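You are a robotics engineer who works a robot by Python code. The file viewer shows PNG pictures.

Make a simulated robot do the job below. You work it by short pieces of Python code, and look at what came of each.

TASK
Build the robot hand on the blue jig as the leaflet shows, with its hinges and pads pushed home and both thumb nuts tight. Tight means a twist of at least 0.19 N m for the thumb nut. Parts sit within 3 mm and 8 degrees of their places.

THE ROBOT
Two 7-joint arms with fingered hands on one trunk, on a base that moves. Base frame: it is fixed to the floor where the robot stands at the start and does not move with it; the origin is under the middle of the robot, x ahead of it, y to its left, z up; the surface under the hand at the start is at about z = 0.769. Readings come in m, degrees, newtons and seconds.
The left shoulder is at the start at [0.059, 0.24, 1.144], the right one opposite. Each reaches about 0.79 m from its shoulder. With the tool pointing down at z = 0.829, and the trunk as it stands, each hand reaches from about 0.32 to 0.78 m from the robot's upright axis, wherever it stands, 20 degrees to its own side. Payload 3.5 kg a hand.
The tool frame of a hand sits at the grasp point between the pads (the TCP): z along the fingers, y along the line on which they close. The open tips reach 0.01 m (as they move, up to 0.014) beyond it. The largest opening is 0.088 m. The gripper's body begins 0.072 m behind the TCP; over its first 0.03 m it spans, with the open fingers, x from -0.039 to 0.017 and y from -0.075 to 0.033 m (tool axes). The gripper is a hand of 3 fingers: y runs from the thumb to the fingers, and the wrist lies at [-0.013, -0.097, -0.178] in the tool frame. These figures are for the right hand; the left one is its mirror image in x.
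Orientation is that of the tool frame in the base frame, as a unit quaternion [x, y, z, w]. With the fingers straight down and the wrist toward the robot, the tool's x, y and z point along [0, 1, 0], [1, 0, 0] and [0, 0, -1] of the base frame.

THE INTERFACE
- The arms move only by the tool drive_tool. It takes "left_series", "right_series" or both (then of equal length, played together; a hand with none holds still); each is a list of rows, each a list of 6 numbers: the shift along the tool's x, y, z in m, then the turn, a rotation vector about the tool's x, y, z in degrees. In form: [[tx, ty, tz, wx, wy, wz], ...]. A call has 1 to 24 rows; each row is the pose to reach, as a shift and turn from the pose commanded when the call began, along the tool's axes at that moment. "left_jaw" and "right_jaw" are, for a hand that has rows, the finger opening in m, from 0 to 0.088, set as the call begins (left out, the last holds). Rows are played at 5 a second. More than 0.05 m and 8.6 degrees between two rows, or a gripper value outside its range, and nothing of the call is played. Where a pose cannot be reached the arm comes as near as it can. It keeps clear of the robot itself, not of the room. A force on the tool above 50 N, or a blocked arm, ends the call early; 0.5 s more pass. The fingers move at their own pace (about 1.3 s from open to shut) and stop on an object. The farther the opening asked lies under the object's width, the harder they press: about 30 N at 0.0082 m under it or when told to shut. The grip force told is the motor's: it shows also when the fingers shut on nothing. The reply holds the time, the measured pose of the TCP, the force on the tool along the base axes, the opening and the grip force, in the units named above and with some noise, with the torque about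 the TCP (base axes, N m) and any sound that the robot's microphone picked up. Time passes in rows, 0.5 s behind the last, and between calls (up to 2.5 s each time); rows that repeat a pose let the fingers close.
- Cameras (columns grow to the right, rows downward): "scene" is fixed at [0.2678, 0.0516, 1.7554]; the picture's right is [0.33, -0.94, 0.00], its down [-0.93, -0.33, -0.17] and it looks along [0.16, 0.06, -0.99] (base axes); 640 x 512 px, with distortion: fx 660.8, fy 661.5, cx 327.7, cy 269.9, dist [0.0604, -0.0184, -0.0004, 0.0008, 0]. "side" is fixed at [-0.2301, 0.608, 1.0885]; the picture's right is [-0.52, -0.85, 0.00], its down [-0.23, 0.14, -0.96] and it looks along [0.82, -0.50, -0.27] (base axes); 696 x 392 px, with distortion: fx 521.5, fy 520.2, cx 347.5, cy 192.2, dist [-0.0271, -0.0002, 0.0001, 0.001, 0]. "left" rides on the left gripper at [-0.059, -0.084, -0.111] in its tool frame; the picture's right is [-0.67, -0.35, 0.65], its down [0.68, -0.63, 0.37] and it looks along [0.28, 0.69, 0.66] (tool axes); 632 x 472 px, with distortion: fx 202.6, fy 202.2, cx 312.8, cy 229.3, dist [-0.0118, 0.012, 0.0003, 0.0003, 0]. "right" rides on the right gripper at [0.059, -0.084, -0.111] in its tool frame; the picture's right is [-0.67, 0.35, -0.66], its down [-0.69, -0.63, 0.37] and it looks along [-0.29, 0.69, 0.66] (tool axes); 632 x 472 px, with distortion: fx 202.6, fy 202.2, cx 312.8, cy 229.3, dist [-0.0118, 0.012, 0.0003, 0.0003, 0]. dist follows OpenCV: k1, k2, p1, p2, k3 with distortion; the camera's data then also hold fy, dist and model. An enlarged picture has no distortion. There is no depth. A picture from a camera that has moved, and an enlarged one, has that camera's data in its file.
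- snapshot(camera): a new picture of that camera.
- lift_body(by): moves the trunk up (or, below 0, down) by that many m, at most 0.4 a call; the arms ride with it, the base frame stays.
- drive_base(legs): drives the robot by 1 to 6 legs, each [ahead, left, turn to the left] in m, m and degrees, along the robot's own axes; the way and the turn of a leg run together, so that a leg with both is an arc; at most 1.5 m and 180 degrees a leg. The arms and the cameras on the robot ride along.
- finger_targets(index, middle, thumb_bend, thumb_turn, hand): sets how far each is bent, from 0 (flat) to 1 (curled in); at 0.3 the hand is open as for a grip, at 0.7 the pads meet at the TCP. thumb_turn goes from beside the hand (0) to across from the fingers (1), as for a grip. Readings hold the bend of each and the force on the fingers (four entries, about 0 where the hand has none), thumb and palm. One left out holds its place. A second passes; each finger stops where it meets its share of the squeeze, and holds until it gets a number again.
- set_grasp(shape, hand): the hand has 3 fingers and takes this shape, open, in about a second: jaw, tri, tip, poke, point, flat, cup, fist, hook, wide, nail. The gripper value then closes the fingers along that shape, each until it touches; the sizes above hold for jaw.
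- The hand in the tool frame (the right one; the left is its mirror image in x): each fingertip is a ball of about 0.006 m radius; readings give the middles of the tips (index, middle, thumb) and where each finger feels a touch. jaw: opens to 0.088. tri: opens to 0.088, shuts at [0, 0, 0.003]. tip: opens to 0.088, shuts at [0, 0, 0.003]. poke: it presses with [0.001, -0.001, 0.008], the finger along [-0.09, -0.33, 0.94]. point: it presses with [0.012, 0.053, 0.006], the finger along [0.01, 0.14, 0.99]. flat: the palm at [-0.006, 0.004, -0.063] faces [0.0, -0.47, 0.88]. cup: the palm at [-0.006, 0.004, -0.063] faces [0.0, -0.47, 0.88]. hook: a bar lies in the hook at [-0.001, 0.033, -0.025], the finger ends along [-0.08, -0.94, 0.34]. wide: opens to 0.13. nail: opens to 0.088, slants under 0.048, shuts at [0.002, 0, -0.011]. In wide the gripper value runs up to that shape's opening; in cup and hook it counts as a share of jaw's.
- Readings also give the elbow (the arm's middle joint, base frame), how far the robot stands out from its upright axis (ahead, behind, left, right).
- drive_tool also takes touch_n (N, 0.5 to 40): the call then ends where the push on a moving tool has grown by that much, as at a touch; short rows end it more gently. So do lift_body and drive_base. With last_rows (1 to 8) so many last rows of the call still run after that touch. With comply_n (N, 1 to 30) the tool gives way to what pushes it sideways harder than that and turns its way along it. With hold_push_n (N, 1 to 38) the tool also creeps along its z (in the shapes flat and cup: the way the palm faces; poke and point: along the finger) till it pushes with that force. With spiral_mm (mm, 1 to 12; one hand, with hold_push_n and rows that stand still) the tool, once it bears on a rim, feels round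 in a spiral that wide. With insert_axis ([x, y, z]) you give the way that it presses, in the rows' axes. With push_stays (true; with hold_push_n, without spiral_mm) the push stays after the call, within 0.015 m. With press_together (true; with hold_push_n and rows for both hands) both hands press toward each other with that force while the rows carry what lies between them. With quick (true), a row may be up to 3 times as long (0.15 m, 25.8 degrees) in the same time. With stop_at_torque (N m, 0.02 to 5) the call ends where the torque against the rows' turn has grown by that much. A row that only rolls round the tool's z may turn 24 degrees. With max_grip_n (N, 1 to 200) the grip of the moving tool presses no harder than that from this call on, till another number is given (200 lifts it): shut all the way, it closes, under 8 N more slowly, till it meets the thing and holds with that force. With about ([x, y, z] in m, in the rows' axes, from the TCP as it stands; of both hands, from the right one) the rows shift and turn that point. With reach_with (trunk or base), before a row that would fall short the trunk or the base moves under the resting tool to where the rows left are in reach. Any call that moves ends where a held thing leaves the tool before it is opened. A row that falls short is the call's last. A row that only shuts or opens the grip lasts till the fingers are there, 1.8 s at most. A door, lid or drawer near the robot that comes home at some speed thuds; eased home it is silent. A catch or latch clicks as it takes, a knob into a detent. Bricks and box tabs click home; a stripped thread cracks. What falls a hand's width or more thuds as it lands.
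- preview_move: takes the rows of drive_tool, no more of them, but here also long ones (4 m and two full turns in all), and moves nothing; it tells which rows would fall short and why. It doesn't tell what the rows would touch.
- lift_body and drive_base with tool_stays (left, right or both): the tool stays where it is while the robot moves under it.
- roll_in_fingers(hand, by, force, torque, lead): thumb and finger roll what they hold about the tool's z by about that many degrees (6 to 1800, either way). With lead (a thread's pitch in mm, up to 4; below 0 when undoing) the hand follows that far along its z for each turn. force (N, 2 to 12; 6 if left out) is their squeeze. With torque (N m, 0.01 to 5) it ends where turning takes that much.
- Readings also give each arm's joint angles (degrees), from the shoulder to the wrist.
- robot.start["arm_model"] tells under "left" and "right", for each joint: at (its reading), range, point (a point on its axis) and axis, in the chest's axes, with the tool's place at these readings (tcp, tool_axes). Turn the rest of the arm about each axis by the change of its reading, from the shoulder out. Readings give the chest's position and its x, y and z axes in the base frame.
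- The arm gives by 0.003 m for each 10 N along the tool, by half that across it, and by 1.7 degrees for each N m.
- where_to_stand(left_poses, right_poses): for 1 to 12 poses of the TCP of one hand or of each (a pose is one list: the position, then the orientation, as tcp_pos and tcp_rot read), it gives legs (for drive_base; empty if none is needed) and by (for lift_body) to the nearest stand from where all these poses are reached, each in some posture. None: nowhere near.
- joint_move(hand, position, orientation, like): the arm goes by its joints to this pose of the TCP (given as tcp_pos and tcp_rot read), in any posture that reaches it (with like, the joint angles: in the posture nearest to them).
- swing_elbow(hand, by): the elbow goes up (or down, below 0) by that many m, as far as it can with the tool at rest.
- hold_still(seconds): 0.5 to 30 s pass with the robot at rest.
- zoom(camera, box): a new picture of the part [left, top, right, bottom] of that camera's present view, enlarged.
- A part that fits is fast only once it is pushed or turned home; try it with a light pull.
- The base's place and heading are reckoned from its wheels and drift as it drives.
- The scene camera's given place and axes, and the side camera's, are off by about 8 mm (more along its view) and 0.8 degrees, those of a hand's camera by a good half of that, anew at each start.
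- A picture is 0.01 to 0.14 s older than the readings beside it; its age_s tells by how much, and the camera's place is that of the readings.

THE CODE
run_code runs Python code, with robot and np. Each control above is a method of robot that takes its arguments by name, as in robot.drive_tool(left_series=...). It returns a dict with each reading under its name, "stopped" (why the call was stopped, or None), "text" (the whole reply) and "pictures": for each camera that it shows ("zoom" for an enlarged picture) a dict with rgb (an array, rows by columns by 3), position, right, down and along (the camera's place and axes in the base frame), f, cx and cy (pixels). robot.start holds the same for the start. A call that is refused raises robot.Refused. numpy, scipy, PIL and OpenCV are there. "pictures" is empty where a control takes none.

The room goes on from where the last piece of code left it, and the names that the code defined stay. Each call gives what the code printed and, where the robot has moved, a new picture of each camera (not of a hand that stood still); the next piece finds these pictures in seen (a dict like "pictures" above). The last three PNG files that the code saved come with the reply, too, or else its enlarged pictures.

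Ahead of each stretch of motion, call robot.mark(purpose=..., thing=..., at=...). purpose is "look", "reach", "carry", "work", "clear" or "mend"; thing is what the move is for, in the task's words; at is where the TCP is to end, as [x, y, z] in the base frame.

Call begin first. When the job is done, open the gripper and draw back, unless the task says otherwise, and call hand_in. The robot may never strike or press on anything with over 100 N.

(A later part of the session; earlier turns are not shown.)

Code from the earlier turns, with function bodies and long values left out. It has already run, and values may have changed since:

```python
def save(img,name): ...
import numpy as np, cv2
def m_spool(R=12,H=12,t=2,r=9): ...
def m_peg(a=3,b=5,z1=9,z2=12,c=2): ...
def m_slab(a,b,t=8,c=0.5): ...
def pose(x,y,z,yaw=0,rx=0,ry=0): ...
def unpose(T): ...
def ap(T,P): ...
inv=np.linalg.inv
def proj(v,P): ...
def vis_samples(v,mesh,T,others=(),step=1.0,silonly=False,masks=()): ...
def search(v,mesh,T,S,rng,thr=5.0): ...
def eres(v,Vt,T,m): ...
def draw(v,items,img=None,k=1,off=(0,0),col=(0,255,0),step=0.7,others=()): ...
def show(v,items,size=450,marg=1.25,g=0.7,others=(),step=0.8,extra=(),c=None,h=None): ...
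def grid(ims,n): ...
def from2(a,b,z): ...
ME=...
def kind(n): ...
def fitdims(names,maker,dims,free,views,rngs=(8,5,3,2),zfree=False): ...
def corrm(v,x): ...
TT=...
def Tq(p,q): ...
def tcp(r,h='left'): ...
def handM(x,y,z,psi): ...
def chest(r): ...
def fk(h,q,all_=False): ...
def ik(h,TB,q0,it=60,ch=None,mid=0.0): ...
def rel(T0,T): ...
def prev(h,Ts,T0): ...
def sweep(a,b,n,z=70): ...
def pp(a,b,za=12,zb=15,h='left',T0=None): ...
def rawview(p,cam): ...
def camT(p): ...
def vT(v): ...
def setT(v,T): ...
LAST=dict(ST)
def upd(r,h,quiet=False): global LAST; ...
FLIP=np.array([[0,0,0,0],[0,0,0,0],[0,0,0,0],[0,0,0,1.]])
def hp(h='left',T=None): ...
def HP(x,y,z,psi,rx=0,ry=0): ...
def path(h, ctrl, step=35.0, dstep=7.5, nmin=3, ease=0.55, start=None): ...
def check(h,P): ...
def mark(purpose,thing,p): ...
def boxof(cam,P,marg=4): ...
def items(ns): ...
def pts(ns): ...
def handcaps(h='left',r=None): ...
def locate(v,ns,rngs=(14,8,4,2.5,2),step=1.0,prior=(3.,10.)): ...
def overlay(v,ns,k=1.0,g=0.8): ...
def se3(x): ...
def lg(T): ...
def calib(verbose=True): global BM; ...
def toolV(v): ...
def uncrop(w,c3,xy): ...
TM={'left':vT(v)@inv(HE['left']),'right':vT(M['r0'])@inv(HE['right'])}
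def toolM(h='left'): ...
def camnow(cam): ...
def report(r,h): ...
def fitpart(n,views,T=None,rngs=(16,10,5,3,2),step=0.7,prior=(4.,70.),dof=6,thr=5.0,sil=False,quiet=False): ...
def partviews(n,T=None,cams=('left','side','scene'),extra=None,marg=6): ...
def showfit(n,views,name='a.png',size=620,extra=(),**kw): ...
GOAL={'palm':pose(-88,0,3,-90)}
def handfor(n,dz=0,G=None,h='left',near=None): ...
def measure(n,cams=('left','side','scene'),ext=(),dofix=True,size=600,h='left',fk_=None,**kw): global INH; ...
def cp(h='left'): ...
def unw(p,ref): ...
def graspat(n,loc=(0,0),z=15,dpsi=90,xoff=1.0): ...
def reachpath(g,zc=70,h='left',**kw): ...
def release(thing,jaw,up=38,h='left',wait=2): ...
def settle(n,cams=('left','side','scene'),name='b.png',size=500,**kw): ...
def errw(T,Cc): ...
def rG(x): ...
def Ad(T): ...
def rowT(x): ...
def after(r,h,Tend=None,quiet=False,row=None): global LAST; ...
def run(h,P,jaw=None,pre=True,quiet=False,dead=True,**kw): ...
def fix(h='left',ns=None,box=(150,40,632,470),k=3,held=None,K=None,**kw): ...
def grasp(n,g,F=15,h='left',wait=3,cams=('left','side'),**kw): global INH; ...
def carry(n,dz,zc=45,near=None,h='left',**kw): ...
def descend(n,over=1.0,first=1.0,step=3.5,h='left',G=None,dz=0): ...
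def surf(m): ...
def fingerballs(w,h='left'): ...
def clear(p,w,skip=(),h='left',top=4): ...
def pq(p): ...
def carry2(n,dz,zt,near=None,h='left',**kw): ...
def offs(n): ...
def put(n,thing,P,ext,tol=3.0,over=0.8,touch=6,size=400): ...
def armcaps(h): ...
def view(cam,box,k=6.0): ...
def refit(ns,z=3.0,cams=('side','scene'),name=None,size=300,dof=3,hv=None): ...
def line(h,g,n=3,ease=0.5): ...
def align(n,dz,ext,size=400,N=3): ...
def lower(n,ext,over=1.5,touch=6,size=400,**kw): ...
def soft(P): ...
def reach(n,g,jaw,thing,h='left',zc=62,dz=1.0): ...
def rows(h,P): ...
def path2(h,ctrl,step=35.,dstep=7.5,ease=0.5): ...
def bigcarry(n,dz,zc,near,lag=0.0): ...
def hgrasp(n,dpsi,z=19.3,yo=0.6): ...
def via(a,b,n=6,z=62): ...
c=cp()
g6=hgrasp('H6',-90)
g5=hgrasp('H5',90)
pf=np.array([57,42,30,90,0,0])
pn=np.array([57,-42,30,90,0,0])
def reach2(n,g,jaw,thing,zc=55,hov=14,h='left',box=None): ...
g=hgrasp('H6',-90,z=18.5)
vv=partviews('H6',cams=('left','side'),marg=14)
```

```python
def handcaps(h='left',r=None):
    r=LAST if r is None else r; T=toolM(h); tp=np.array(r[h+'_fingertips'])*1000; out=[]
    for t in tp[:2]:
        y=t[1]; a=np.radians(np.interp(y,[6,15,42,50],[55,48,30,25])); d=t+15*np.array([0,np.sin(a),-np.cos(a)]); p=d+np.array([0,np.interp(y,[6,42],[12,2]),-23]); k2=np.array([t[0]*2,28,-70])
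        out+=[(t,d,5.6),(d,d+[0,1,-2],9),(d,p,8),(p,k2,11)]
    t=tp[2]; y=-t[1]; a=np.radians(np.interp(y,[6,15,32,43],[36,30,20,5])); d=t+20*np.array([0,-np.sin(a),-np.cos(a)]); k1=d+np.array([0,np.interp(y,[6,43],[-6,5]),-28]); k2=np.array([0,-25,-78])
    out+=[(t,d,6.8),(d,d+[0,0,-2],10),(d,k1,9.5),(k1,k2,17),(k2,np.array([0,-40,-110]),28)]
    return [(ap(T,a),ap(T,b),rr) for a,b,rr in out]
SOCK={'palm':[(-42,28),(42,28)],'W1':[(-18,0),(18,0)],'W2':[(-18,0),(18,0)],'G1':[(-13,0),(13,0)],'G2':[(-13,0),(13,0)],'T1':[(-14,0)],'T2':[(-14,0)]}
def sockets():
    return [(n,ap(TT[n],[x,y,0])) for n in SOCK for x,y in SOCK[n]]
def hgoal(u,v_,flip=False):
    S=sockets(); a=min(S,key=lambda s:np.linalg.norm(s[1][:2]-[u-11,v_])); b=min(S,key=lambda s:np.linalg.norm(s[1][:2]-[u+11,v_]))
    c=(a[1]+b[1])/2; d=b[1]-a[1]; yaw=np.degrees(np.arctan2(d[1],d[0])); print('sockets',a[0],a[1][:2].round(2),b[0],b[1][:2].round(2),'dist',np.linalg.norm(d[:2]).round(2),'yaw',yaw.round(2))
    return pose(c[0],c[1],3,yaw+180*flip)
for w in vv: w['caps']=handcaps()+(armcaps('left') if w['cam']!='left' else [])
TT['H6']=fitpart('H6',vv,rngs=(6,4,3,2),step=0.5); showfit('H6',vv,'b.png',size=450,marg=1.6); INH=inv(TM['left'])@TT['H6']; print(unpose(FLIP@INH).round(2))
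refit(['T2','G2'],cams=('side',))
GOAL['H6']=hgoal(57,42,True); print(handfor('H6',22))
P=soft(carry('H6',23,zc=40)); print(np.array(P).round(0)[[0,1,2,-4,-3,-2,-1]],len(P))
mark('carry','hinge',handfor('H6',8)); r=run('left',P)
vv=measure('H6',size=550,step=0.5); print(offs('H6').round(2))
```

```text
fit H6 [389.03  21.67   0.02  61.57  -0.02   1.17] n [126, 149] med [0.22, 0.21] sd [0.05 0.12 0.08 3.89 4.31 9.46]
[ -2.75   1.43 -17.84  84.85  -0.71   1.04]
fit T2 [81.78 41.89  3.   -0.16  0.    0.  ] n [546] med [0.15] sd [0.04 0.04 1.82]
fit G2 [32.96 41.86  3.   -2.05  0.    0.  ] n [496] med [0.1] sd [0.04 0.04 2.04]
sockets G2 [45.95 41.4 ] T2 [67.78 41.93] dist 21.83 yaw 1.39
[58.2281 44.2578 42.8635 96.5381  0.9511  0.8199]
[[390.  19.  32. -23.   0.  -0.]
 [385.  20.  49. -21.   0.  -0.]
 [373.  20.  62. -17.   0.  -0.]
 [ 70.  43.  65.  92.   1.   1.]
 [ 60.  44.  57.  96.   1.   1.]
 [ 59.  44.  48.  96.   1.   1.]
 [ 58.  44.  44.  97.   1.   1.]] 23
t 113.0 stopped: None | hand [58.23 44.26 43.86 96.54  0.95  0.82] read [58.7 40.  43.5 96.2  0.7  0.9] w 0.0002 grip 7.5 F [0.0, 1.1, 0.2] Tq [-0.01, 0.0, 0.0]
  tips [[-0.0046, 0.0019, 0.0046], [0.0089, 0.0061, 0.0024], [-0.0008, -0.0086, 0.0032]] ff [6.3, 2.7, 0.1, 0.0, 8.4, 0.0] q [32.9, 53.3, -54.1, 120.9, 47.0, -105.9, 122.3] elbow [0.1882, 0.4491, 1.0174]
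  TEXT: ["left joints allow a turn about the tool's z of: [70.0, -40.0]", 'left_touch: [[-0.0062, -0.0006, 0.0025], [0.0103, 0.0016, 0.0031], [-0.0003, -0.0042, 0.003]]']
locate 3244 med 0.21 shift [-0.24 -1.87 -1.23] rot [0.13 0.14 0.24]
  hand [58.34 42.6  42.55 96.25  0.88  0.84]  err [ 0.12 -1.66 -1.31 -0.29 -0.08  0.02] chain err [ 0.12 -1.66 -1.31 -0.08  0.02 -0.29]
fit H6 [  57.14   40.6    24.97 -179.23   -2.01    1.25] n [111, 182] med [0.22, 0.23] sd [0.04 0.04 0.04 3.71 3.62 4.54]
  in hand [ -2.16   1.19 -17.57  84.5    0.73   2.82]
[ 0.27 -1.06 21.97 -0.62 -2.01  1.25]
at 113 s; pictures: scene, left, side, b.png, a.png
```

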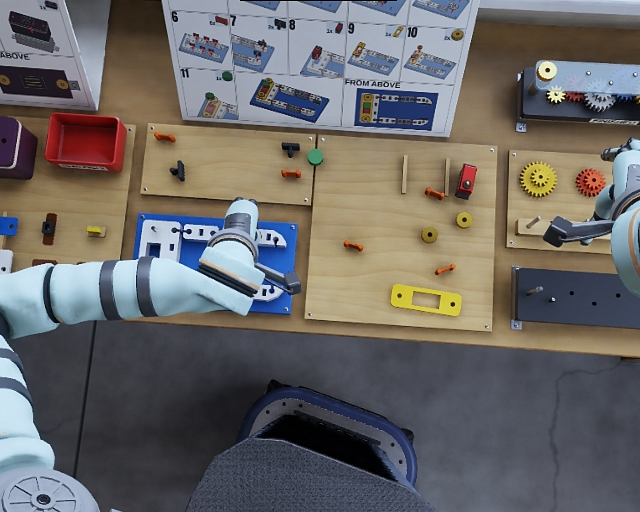

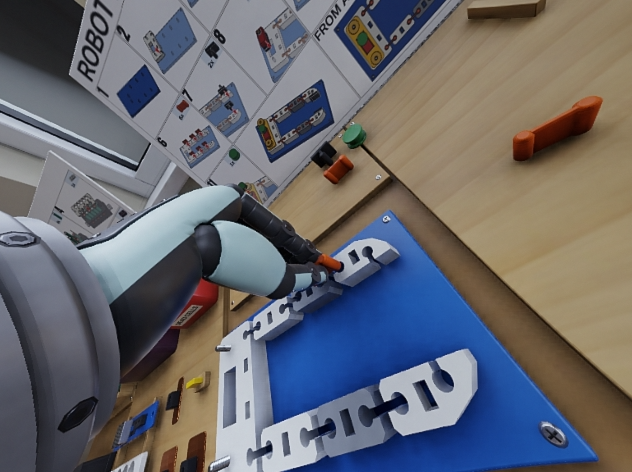

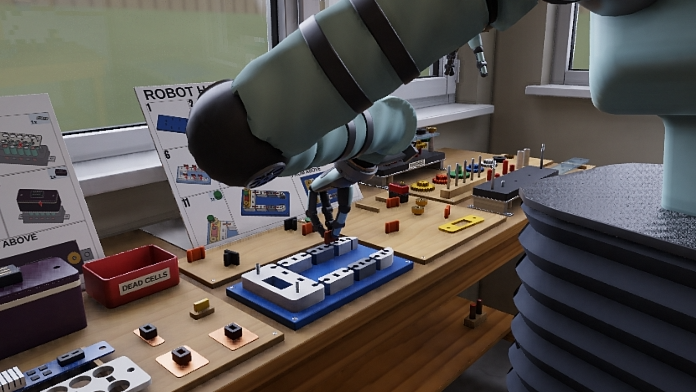

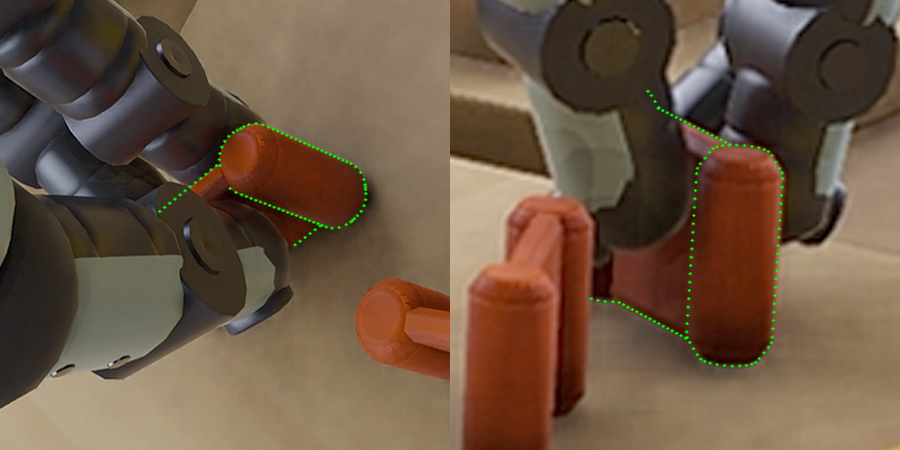

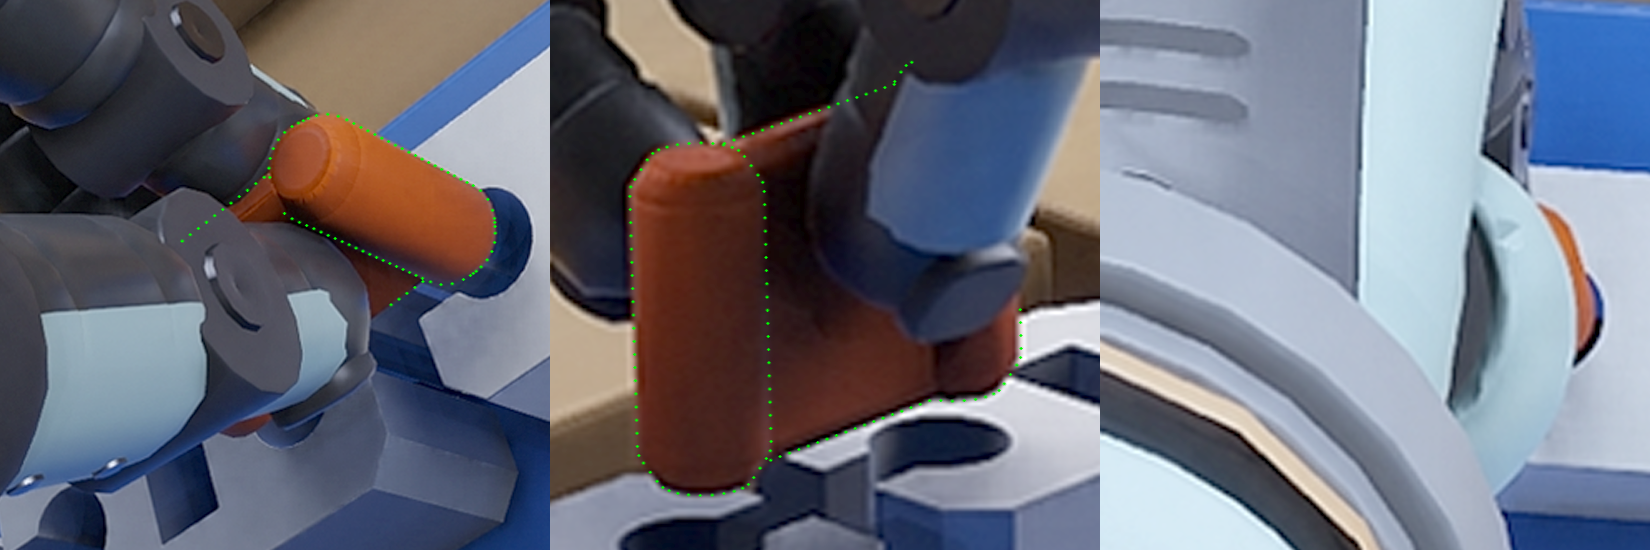

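```python
P=descend('H6',over=0,dz=10.3,first=1.0,step=2.8); print(np.array(P).round(2)[[0,-1]])
r=run('left',P,touch_n=3.5)
vv=measure('H6',cams=('left','side'),size=550,step=0.5); print(offs('H6').round(2))
```

```text
[[57.67 43.05 41.94 96.89  2.89 -0.39]
 [57.67 43.05 30.97 96.89  2.89 -0.39]]
t 114.5 stopped: None | hand [57.67 43.05 30.97 96.89  2.89 -0.39] read [56.8 42.  31.7 97.1  3.1 -0.4] w 0.0002 grip 7.7 F [-0.4, 0.3, 1.3] Tq [0.03, 0.04, -0.03]
  tips [[-0.0046, 0.0019, 0.0046], [0.0089, 0.0061, 0.0024], [-0.0008, -0.0086, 0.0032]] ff [6.2, 2.7, 0.1, 0.0, 9.6, 0.0] q [31.1, 52.8, -55.1, 120.0, 41.2, -103.0, 123.5] elbow [0.1828, 0.4527, 1.0137]
  TEXT: ["left joints allow a turn about the tool's z of: [80.0, -80.0]", 'left_touch: [[-0.0058, -0.0006, 0.0022], [0.0101, 0.0023, 0.003], [-0.0006, -0.0048, 0.0037]]']
locate 2780 med 0.31 shift [ 0.25 -0.18  0.29] rot [ 0.01 -0.25 -0.23]
  hand [57.56 43.02 31.61 97.13  3.13 -0.36]  err [-0.11 -0.03  0.65  0.24  0.24  0.02] chain err [-0.03 -1.04 -0.1   0.19  0.04  0.05]
fit H6 [  57.05   41.57   13.98 -178.99   -0.37   -0.43] n [66, 93] med [0.31, 0.2] sd [ 0.14  0.08  0.08 12.73  9.65 11.73]
  in hand [ -2.32   0.92 -17.52  83.9    0.36   3.49]
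[ 0.18 -0.09 10.98 -0.38 -0.37 -0.43]
at 115 s; pictures: scene, left, side, a.png
```

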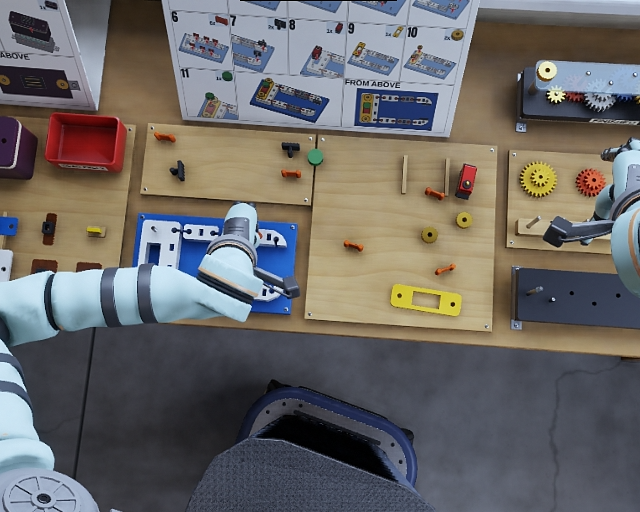

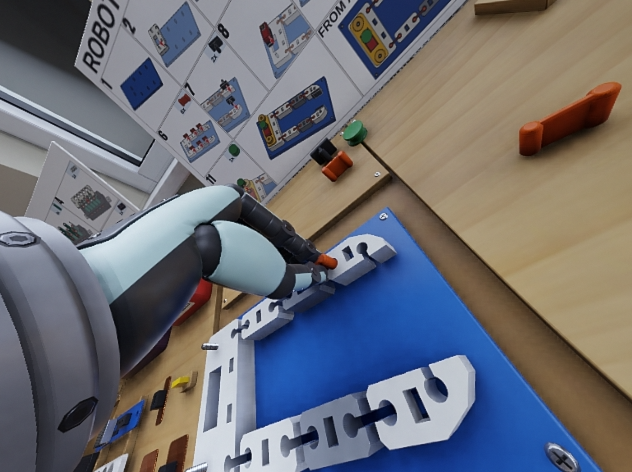

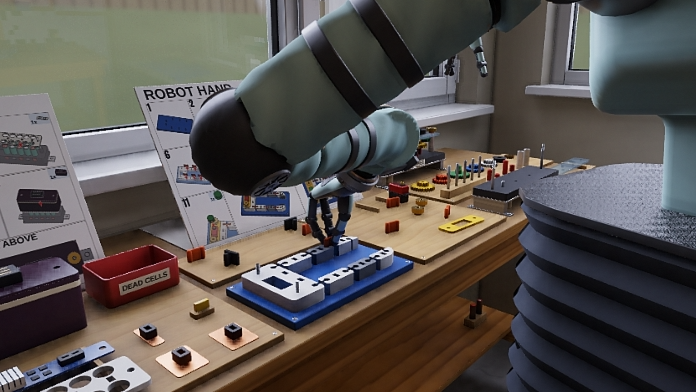

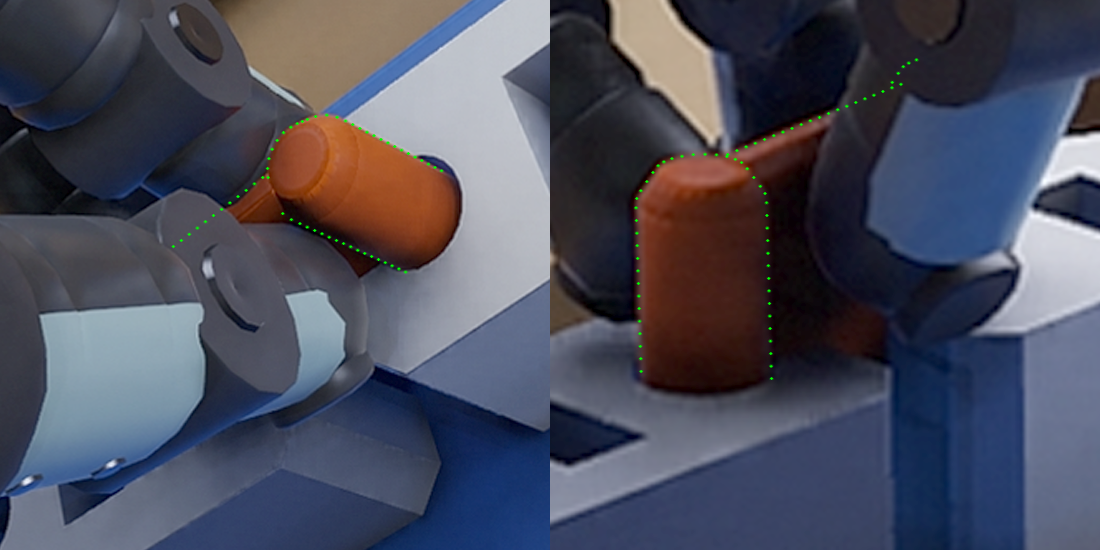

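```python
r=release('hinge',18,up=18)
def hheight(n,cams=('left','side'),name='b.png',size=450):
    vv=partviews(n,cams=cams,extra=ap(GOAL[n],ME[kind(n)].V)); best=None; oth=[(ME[kind(m)],TT[m]) for m in TT if m!=n]; mesh=ME[kind(n)]
    for dz in np.arange(-1,14,0.75):
        T=pose(0,0,dz)@GOAL[n]; sc_=0
        for w in vv:
            S=vis_samples(w,mesh,T,oth,0.7)
            if len(S[0])>3:
                m=search(w,mesh,T,S,3); e=eres(w,mesh.V,T,m)/np.maximum(m['w'],1e-3); sc_+=(np.exp(-0.5*(e/2)**2)*m['w']).sum()/(len(S[0])+20)
        if best is None or sc_>best[0]: best=(sc_,dz,T)
    TT[n]=fitpart(n,vv,best[2],rngs=(5,3,2),step=0.5,prior=(1.,30.)); showfit(n,vv,name,size=size,marg=1.4); print('  offset',offs(n).round(2)); return vv
v=fix(held='H6'); vv=hheight('H6')
```

```text
t 116.9 stopped: None | hand [57.6  43.03 49.42 97.05  3.06 -0.37] read [56.7 41.7 49.1 97.1  3.1 -0.4] w 0.0157 grip 0.0 F [-0.3, 0.5, 0.4] Tq [-0.01, 0.02, -0.02]
  tips [[-0.0054, 0.0144, 0.0042], [0.0086, 0.0148, 0.0026], [0.0, -0.0161, 0.003]] ff [0.1, 0.1, 0.0, 0.0, 0.1, 0.1] q [32.5, 54.1, -54.2, 122.6, 44.9, -106.1, 124.8] elbow [0.1876, 0.454, 1.02]
  TEXT: ["left joints allow a turn about the tool's z of: [70.0, -40.0]"]
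locate 3041 med 0.26 shift [ 0.51  0.27 -1.93] rot [-0.01 -0.02 -0.1 ]
  hand [58.08 43.27 47.48 97.14  3.1  -0.42]  err [ 0.49  0.24 -1.94  0.09  0.04 -0.05] chain err [ 0.49 -0.65 -2.22  0.14 -0.02  0.05]
fit H6 [  57.16   41.22    3.06 -179.01    0.12    0.17] n [46, 82] med [0.27, 0.19] sd [ 0.1   0.12  0.06 15.09  6.25  7.23]
  offset [ 0.3  -0.44  0.06 -0.41  0.12  0.17]
at 117 s; pictures: scene, left, side, b.png
```

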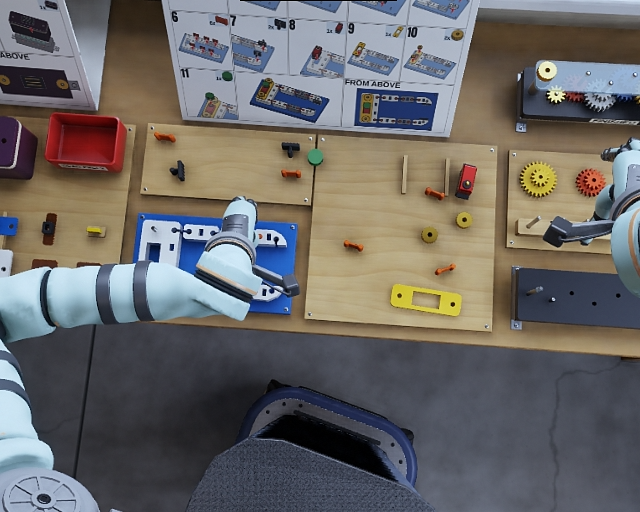

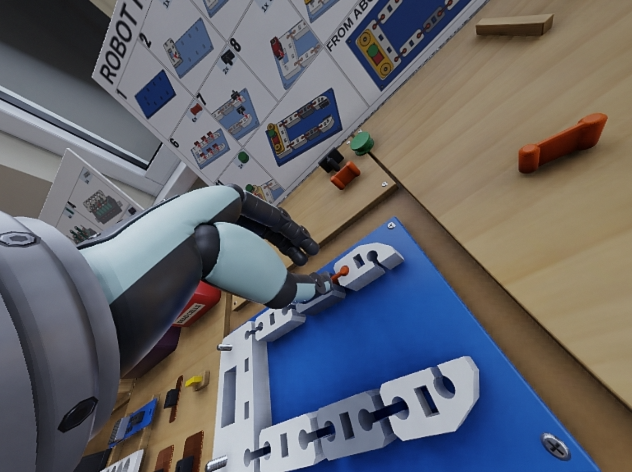

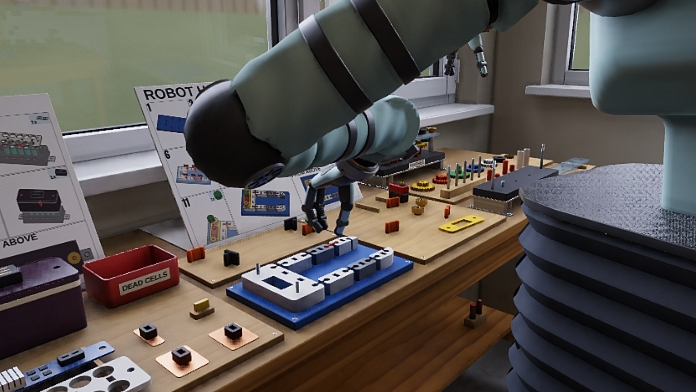

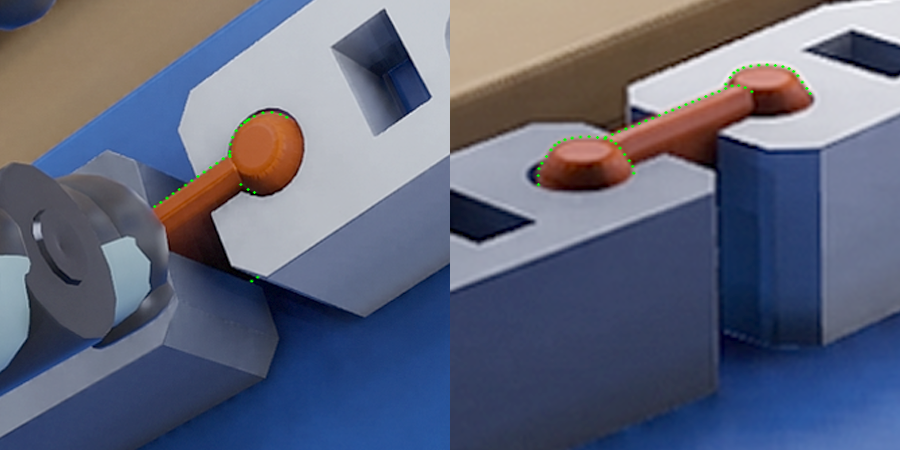

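```python
def hgrasp(n,dpsi,z=18.7,yo=1.8,xo=1.6): 
    g=graspat(n,z=z,dpsi=dpsi,xoff=xo); Y=HP(*g)[:3,1]; g[:2]+=yo*Y[:2]; return g
def pickhinge(n,dpsi,jaw=18,zc=52,**kw):
    g=hgrasp(n,dpsi,**kw); reach2(n,g+[0,0,0.3,0,0,0],jaw,'hinge',zc=zc)
    return grasp(n,g,F=7.5,wait=4,rngs=(14,9,5,3,2),step=0.5)
r=pickhinge('H5',90)
```

```text
t 120.4 stopped: None | hand [349.71  14.99  33.   113.15   0.     0.  ] read [348.5  12.2  33.4 113.1   0.1  -0.2] w 0.0157 grip 0.1 F [-0.6, 0.1, -0.9] Tq [0.03, -0.06, 0.0]
  tips [[-0.0054, 0.0144, 0.0042], [0.0086, 0.0148, 0.0026], [0.0, -0.0161, 0.003]] ff [0.1, 0.1, 0.1, 0.0, 0.0, 0.1] q [59.4, -1.7, -62.9, 66.6, 56.3, -127.1, 152.7] elbow [0.288, 0.1561, 1.0059]
  TEXT: ["left joints allow a turn about the tool's z of: [100.0, -20.0]"]
locate 1731 med 0.35 shift [ 0.84 -0.87  0.05] rot [0.28 0.19 0.  ]
  hand [351.12  14.77  32.91 112.9    0.14  -0.17]  err [ 1.41 -0.22 -0.09 -0.25  0.14 -0.17] chain err [ 1.41 -0.22 -0.09  0.14 -0.17 -0.25]
t 121.6 stopped: None | hand [349.71  14.99  19.   113.15   0.     0.  ] read [348.4  12.8  19.1 113.3  -0.3   0.2] w 0.0157 grip 0.1 F [0.7, 0.8, -0.4] Tq [-0.01, 0.01, 0.0]
  tips [[-0.0054, 0.0144, 0.0042], [0.0086, 0.0148, 0.0026], [0.0, -0.0161, 0.003]] ff [0.0, 0.0, 0.1, 0.0, 0.0, 0.0] q [61.4, -1.4, -67.5, 63.7, 58.7, -122.9, 153.4] elbow [0.2912, 0.159, 1.0117]
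  TEXT: ["left joints allow a turn about the tool's z of: [100.0, -20.0]"]
locate 1635 med 0.4 shift [0.69 0.32 0.17] rot [-0.37 -0.19  0.3 ]
  hand [349.66  14.45  19.36 113.26  -0.37   0.34]  err [-0.05 -0.54  0.36  0.11 -0.37  0.34] chain err [ 0.8  -0.61  0.28 -0.28  0.23 -0.04]
  clearance [(6.0, 'H5'), (14.4, 'N1'), (16.6, 'plate'), (38.9, 'N2')]
t 122.8 stopped: None | hand [349.71  14.99  18.7  113.15   0.     0.  ] read [349.3  11.3  19.1 113.3   0.1  -0.2] w 0.0001 grip 7.8 F [-0.2, 0.0, 1.1] Tq [0.04, 0.02, 0.01]
  tips [[-0.005, 0.0041, 0.0044], [0.0092, 0.0082, 0.0034], [0.0, -0.007, 0.0035]] ff [5.2, 2.3, 0.0, 0.0, 7.4, 0.0] q [61.3, -1.2, -67.7, 64.0, 58.1, -122.5, 153.7] elbow [0.2884, 0.1605, 1.0119]
  TEXT: ["left joints allow a turn about the tool's z of: [100.0, -20.0]", 'left_mean force: [0.14, -0.15, 0.36]', 'left_touch: [[-0.006, 0.001, 0.0043], [0.0104, 0.0029, 0.0029], [-0.0012, -0.0015, 0.0031]]']
locate 1640 med 0.39 shift [-0.47 -0.53 -0.44] rot [ 0.    0.02 -0.17]
  hand [349.34  14.46  18.18 113.26   0.08  -0.1 ]  err [-0.37 -0.53 -0.52  0.1   0.08 -0.1 ] chain err [ 0.37 -0.89 -0.36 -0.06  0.01  0.03]
fit H5 [348.82  13.31   0.43  21.16  -2.32  -0.69] n [133, 173] med [0.16, 0.27] sd [0.04 0.04 0.07 3.39 3.43 4.18]
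  in hand [ -0.86   0.97 -17.74 -92.09   0.41   2.44]
at 123 s; pictures: scene, left, side, b.png
```

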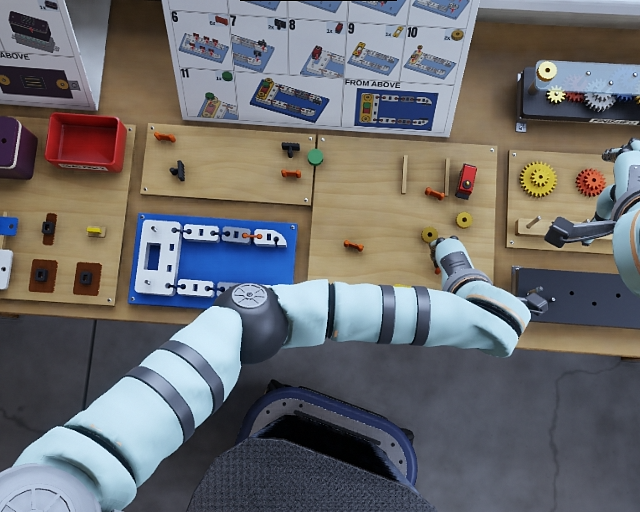

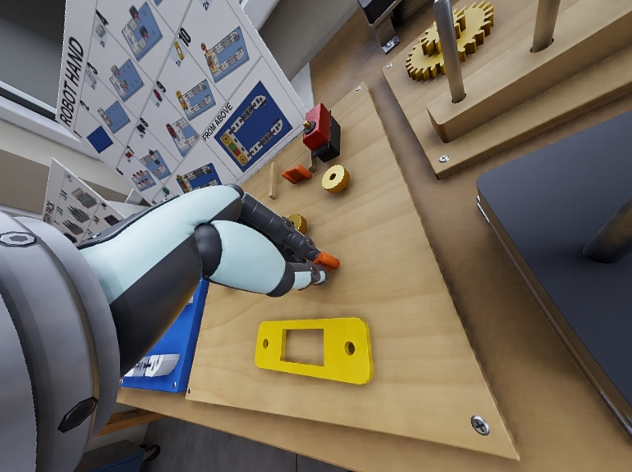

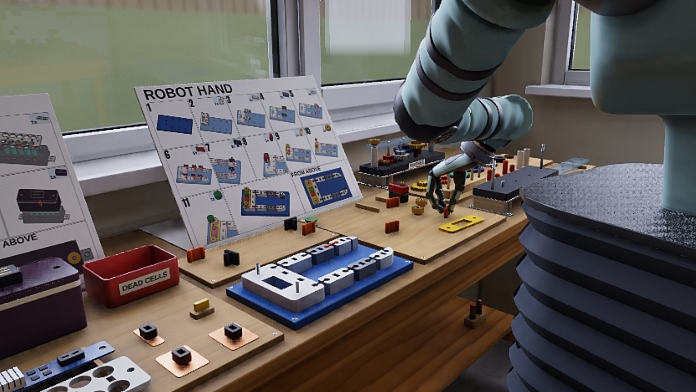

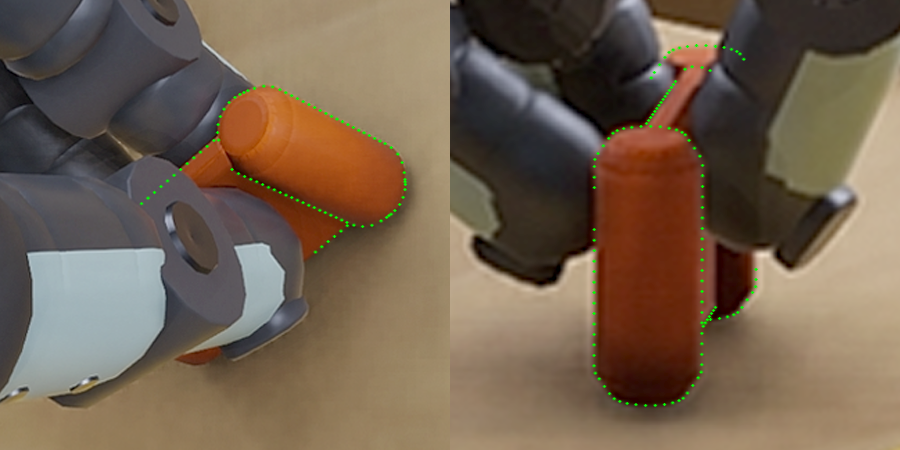

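```python
def puthinge(n,u,v_,thing='hinge',G=None,near=90,zc=38,dzin=10.3,hover=23,big=False):
    if G is None:
        G=hgoal(u,v_); GOAL[n]=G
        if abs((handfor(n)[3]-near+180)%360-180)>90: G=G@pose(0,0,0,180)
    GOAL[n]=G
    mark('carry',thing,handfor(n,dzin))
    if big:
        A,B=bigcarry(n,hover,zc,near); run('left',A,quiet=True); run('left',B)
    else: run('left',soft(carry(n,hover,zc=zc,near=near)))
    measure(n,cams=('left','side'),size=450,step=0.5); e=offs(n); print('  offset',e.round(2))
    if np.linalg.norm(e[:2])>2.6 or abs(e[3])>5 or np.linalg.norm(e[4:])>6: print('NOT LOWERED'); return False
    return inhinge(n,dzin)
def inhinge(n,dzin=10.3):
    run('left',descend(n,over=0,dz=dzin,first=1.0,step=2.8),touch_n=3.5)
    measure(n,cams=('left','side'),size=450,step=0.5); e=offs(n); print('  offset',e.round(2)); return e[2]<13
ok=puthinge('H5',57,-42); print(ok)
```

```text
sockets G1 [ 46.28 -41.92] T1 [ 68.24 -41.44] dist 21.97 yaw 1.26
t 126.7 stopped: None | hand [ 58.09 -41.53  43.77  93.35   2.46  -0.26] read [ 56.  -44.2  44.6  93.2   2.5  -0. ] w 0.0001 grip 7.3 F [-0.9, 0.5, -0.5] Tq [0.0, 0.0, -0.01]
  tips [[-0.005, 0.0041, 0.0044], [0.0084, 0.0065, 0.0038], [-0.0001, -0.0072, 0.0025]] ff [5.7, 2.8, 0.0, 0.0, 7.9, 0.1] q [35.6, 57.9, -71.2, 135.3, 43.5, -114.7, 141.3] elbow [0.1908, 0.463, 1.0338]
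  TEXT: ["left joints allow a turn about the tool's z of: [340.0, -70.0]", 'left_touch: [[-0.006, 0.0011, 0.0041], [0.0104, 0.0026, 0.0029], [0.0005, -0.0026, 0.0024]]']
locate 2225 med 0.22 shift [ 0.22 -0.3  -0.9 ] rot [ 0.06 -0.14  0.12]
  hand [ 58.11 -41.6   43.18  93.28   2.54  -0.11]  err [ 0.02 -0.07 -0.59 -0.07  0.09  0.15] chain err [ 0.02 -0.07 -0.59  0.09  0.16 -0.06]
fit H5 [ 57.04 -42.26  26.03   1.74  -3.56   1.6 ] n [119, 178] med [0.11, 0.23] sd [0.04 0.04 0.04 3.33 3.24 5.03]
  in hand [ -1.35   1.19 -17.1  -91.58   2.06   6.  ]
  offset [-0.22 -0.57 23.03  0.48 -3.56  1.6 ]
t 128.7 stopped: stopped in row 6 (left hand): the force on the tool changed by as much as was asked; the commanded pose now lies on the row's line, as far along as the tool got | hand [ 59.45 -41.67  31.48  92.9    6.17  -1.92] read [ 57.4 -44.3  32.9  92.9   6.2  -1.9] w 0.0001 grip 7.6 F [-0.6, 0.0, 0.7] Tq [0.01, -0.03, -0.01]
  tips [[-0.005, 0.0041, 0.0044], [0.0084, 0.0065, 0.0038], [-0.0002, -0.0054, 0.0021]] ff [6.0, 2.9, 0.0, 0.0, 8.5, 0.1] q [34.2, 57.8, -74.6, 134.2, 34.2, -111.6, 142.6] elbow [0.1811, 0.4672, 1.0307]
  TEXT: ["left joints allow a turn about the tool's z of: [330.0, -70.0]", "stopped in row 6 (left hand): the force on the tool changed by as much as was asked; the commanded pose now lies on the row's line, as far along as the tool got", 'left_touch: [[-0.0059, 0.0013, 0.0042], [0.0102, 0.0028, 0.0034], [-0.0003, -0.0013, 0.0027]]']
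locate 2041 med 0.29 shift [-1.22 -0.6   0.21] rot [-0.01  0.03  0.1 ]
  hand [ 58.23 -42.3   31.65  92.82   6.11  -1.87]  err [-1.21 -0.63  0.18 -0.07 -0.06  0.05] chain err [-1.21 -0.63  0.18 -0.06  0.06 -0.07]
fit H5 [ 57.7  -41.95  14.46   1.62  -0.77  -0.16] n [72, 96] med [0.11, 0.16] sd [ 0.09  0.09  0.07 11.3   6.89  8.85]
  in hand [ -1.42   1.17 -17.11 -91.19   2.05   6.79]
  offset [ 0.44 -0.26 11.46  0.36 -0.77 -0.16]
True
at 129 s; pictures: scene, left, side, a.png
```

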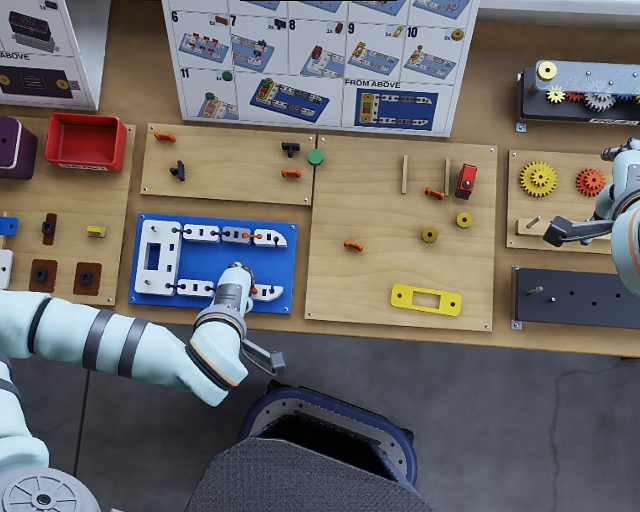

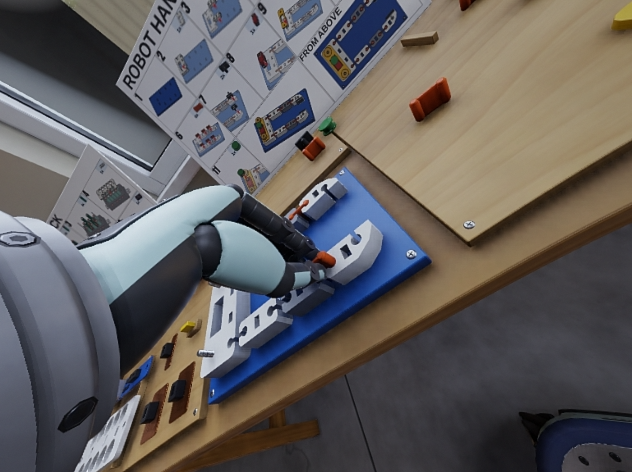

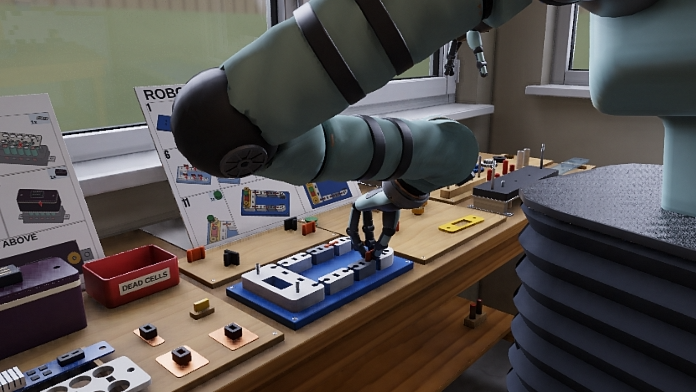

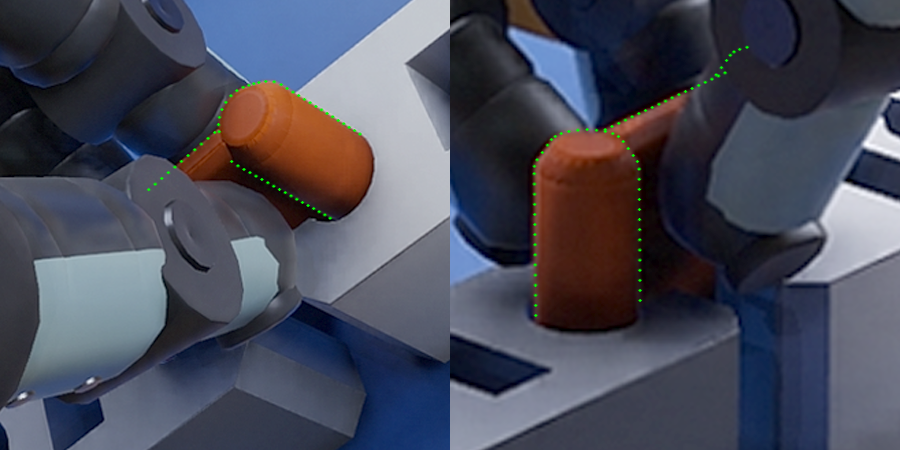

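```python
def hgrasp(n,dpsi,z=18.7,yo=1.8,xo=1.6,tilt=4.0): 
    g=graspat(n,z=z,dpsi=dpsi,xoff=xo); Y=HP(*g)[:3,1]; g[:2]+=yo*Y[:2]; g[4:]=tilt*np.array([Y[1],-Y[0]]); return g
r=release('hinge',16,up=18)
v=fix(held='H5'); vv=hheight('H5',size=350)
for w in (14,16):
    for xo in (1.6,0.5): print(w,xo,clear(hgrasp('H4',90,xo=xo),w))
for w in (13,15):
    for yo in (1.8,0,-1): print(w,yo,clear(hgrasp('H2',90,yo=yo),w))
```

```text
t 130.9 stopped: None | hand [ 58.23 -42.3   49.65  92.82   6.11  -1.87] read [ 58.7 -45.2  48.5  92.9   6.2  -1.9] w 0.0168 grip 0.0 F [0.5, -0.1, 0.2] Tq [-0.01, -0.03, -0.01]
  tips [[-0.0051, 0.0143, 0.0037], [0.009, 0.0141, 0.0034], [0.0006, -0.0149, 0.0039]] ff [0.1, 0.0, 0.1, 0.0, 0.1, 0.1] q [34.3, 58.5, -72.2, 137.0, 37.7, -114.7, 142.7] elbow [0.1847, 0.4681, 1.0329]
  TEXT: ["left joints allow a turn about the tool's z of: [330.0, -70.0]"]
locate 2388 med 0.31 shift [ 0.23 -0.68 -1.24] rot [ 0.04  0.02 -0.01]
  hand [ 58.55 -42.91  48.42  92.8    6.13  -1.9 ]  err [ 0.32 -0.61 -1.23 -0.03  0.02 -0.03] chain err [ 0.02 -0.77 -1.19  0.01 -0.01 -0.05]
fit H5 [ 57.38 -41.97   3.02  -0.22  -0.45   0.25] n [47, 85] med [0.14, 0.24] sd [ 0.11  0.11  0.07 11.25  7.03  7.71]
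  offset [ 0.13 -0.29  0.02 -1.47 -0.45  0.25]
14 1.6 [(2.4, 'rail2'), (3.3, 'H4'), (11.1, 'servo'), (25.0, 'N1')]
14 0.5 [(3.0, 'rail2'), (3.3, 'H4'), (12.1, 'servo'), (25.2, 'N1')]
16 1.6 [(2.3, 'rail2'), (4.3, 'H4'), (10.9, 'servo'), (24.3, 'N1')]
16 0.5 [(2.9, 'rail2'), (4.3, 'H4'), (12.0, 'servo'), (24.6, 'N1')]
13 1.8 [(0.6, 'P2'), (2.8, 'H2'), (13.5, 'Sp'), (62.1, 'T2')]
13 0 [(1.7, 'P2'), (2.9, 'H2'), (13.7, 'Sp'), (60.5, 'T2')]
13 -1 [(1.9, 'H2'), (2.3, 'P2'), (13.9, 'Sp'), (59.6, 'T2')]
15 1.8 [(0.5, 'P2'), (3.8, 'H2'), (13.6, 'Sp'), (61.4, 'T2')]
15 0 [(1.4, 'P2'), (3.8, 'H2'), (13.8, 'Sp'), (59.9, 'T2')]
15 -1 [(2.0, 'P2'), (2.8, 'H2'), (14.0, 'Sp'), (59.0, 'T2')]
at 131 s; pictures: scene, left, side, b.png
```

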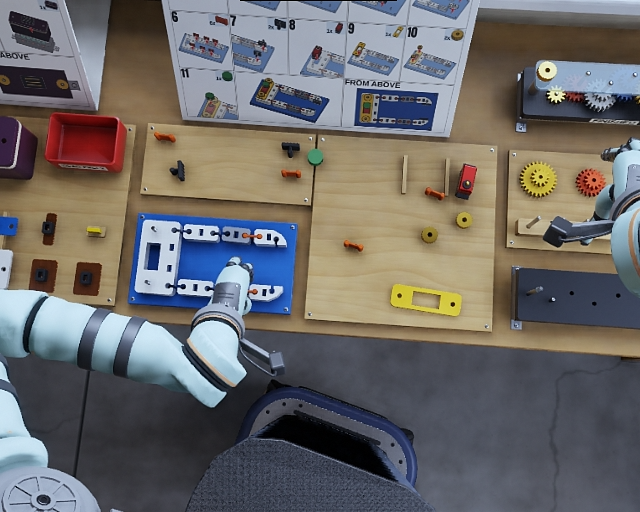

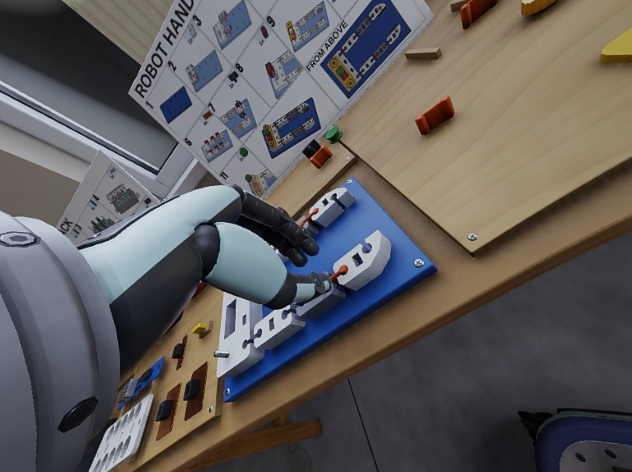

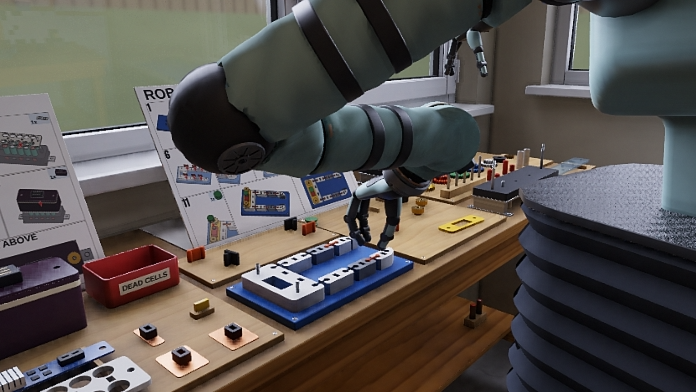

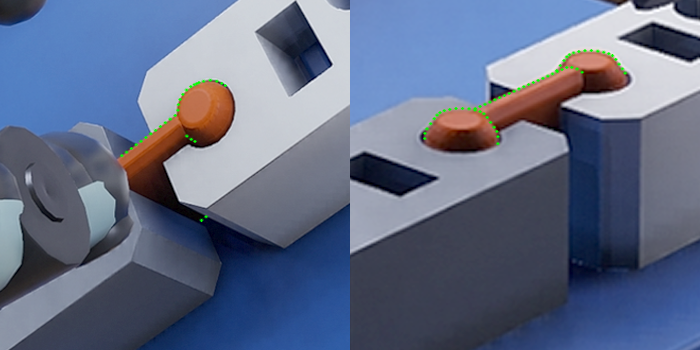

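```python
r=pickhinge('H4',90,jaw=16,zc=55,xo=1.0,z=19.0)
refit(['W1','G2','W2','G1'],cams=('side','scene'));
```

```text
t 134.6 stopped: None | hand [329.7  129.95  33.3   71.46   3.79  -1.27] read [329.1 127.9  35.3  71.5   3.8  -1.4] w 0.0168 grip 0.0 F [0.7, 0.5, 0.1] Tq [0.0, 0.0, -0.01]
  tips [[-0.0051, 0.0143, 0.0037], [0.009, 0.0141, 0.0034], [0.0006, -0.0149, 0.0039]] ff [0.0, 0.0, 0.1, 0.0, 0.0, 0.0] q [67.0, 18.1, -73.3, 68.3, 44.4, -72.4, 96.0] elbow [0.3265, 0.2503, 1.0484]
  TEXT: ["left joints allow a turn about the tool's z of: [40.0, -60.0]"]
locate 1319 med 0.43 shift [0.62 0.86 0.97] rot [ 0.14 -0.25 -0.09]
  hand [330.3  131.29  34.78  71.52   4.08  -1.32]  err [ 0.6   1.34  1.48  0.06  0.29 -0.05] chain err [ 0.6   1.34  1.48  0.29 -0.05  0.06]
t 135.7 stopped: None | hand [329.7  129.95  19.3   71.46   3.79  -1.27] read [328.7 127.7  18.3  71.5   3.3  -1.4] w 0.0168 grip 0.0 F [0.9, 0.3, -0.2] Tq [-0.01, 0.0, -0.04]
  tips [[-0.0051, 0.0143, 0.0037], [0.009, 0.0141, 0.0034], [0.0006, -0.0149, 0.0039]] ff [0.0, 0.1, 0.1, 0.0, 0.1, 0.0] q [66.0, 17.0, -73.8, 65.9, 43.1, -70.2, 95.3] elbow [0.3248, 0.2445, 1.0447]
  TEXT: ["left joints allow a turn about the tool's z of: [40.0, -50.0]"]
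locate 1214 med 0.44 shift [-0.5   0.02  0.52] rot [-0.18  0.2  -0.03]
  hand [329.11 129.47  19.34  71.52   3.53  -1.27]  err [-0.59 -0.48  0.04  0.06 -0.26  0.  ] chain err [-0.28 -0.09  0.26 -0.17  0.    0.06]
  clearance [(3.4, 'rail2'), (5.0, 'H4'), (12.1, 'servo'), (24.5, 'N1')]
t 137.0 stopped: None | hand [329.7  129.95  19.    71.46   3.79  -1.27] read [328.5 128.4  19.1  71.5   3.9  -1.2] w 0.0012 grip 7.2 F [-1.4, 1.4, -1.2] Tq [0.02, -0.02, -0.02]
  tips [[-0.0053, 0.0044, 0.004], [0.0101, 0.0069, 0.0026], [-0.0003, -0.0075, 0.0016]] ff [4.1, 3.1, 0.0, 0.0, 7.2, 0.0] q [65.9, 16.9, -73.9, 65.9, 42.6, -70.2, 95.5] elbow [0.3254, 0.2432, 1.0434]
  TEXT: ["left joints allow a turn about the tool's z of: [40.0, -50.0]", 'left_mean force: [0.02, 0.23, 0.09]', 'left_touch: [[-0.0068, 0.0019, 0.0032], [0.011, 0.0029, 0.0031], [-0.0002, -0.0013, 0.0035]]']
locate 1218 med 0.47 shift [-0.38 -0.   -0.62] rot [ 0.02 -0.21 -0.  ]
  hand [329.07 130.24  18.76  71.53   3.98  -1.2 ]  err [-0.64  0.29 -0.24  0.07  0.19  0.07] chain err [-0.65  0.35 -0.02  0.14  0.08  0.11]
fit H4 [328.99 129.54   0.25 -16.63  -2.07  -0.25] n [135, 194] med [0.22, 0.24] sd [0.03 0.05 0.05 3.97 3.32 5.44]
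  in hand [ -2.03  -0.19 -18.41 -88.13  -1.01   6.04]
fit W1 [-19.72  41.81   3.    -0.06   0.     0.  ] n [473] med [0.12] sd [0.04 0.03 1.69]
fit G2 [33.05 42.05  3.   -2.22  0.    0.  ] n [462] med [0.14] sd [0.05 0.04 2.12]
fit W2 [-19.75 -41.83   3.   179.55   0.     0.  ] n [525] med [0.13] sd [0.04 0.03 1.27]
fit G1 [ 33.33 -41.81   3.     0.     0.     0.  ] n [443] med [0.14] sd [0.04 0.03 1.78]
at 137 s; pictures: scene, left, side, b.png
```

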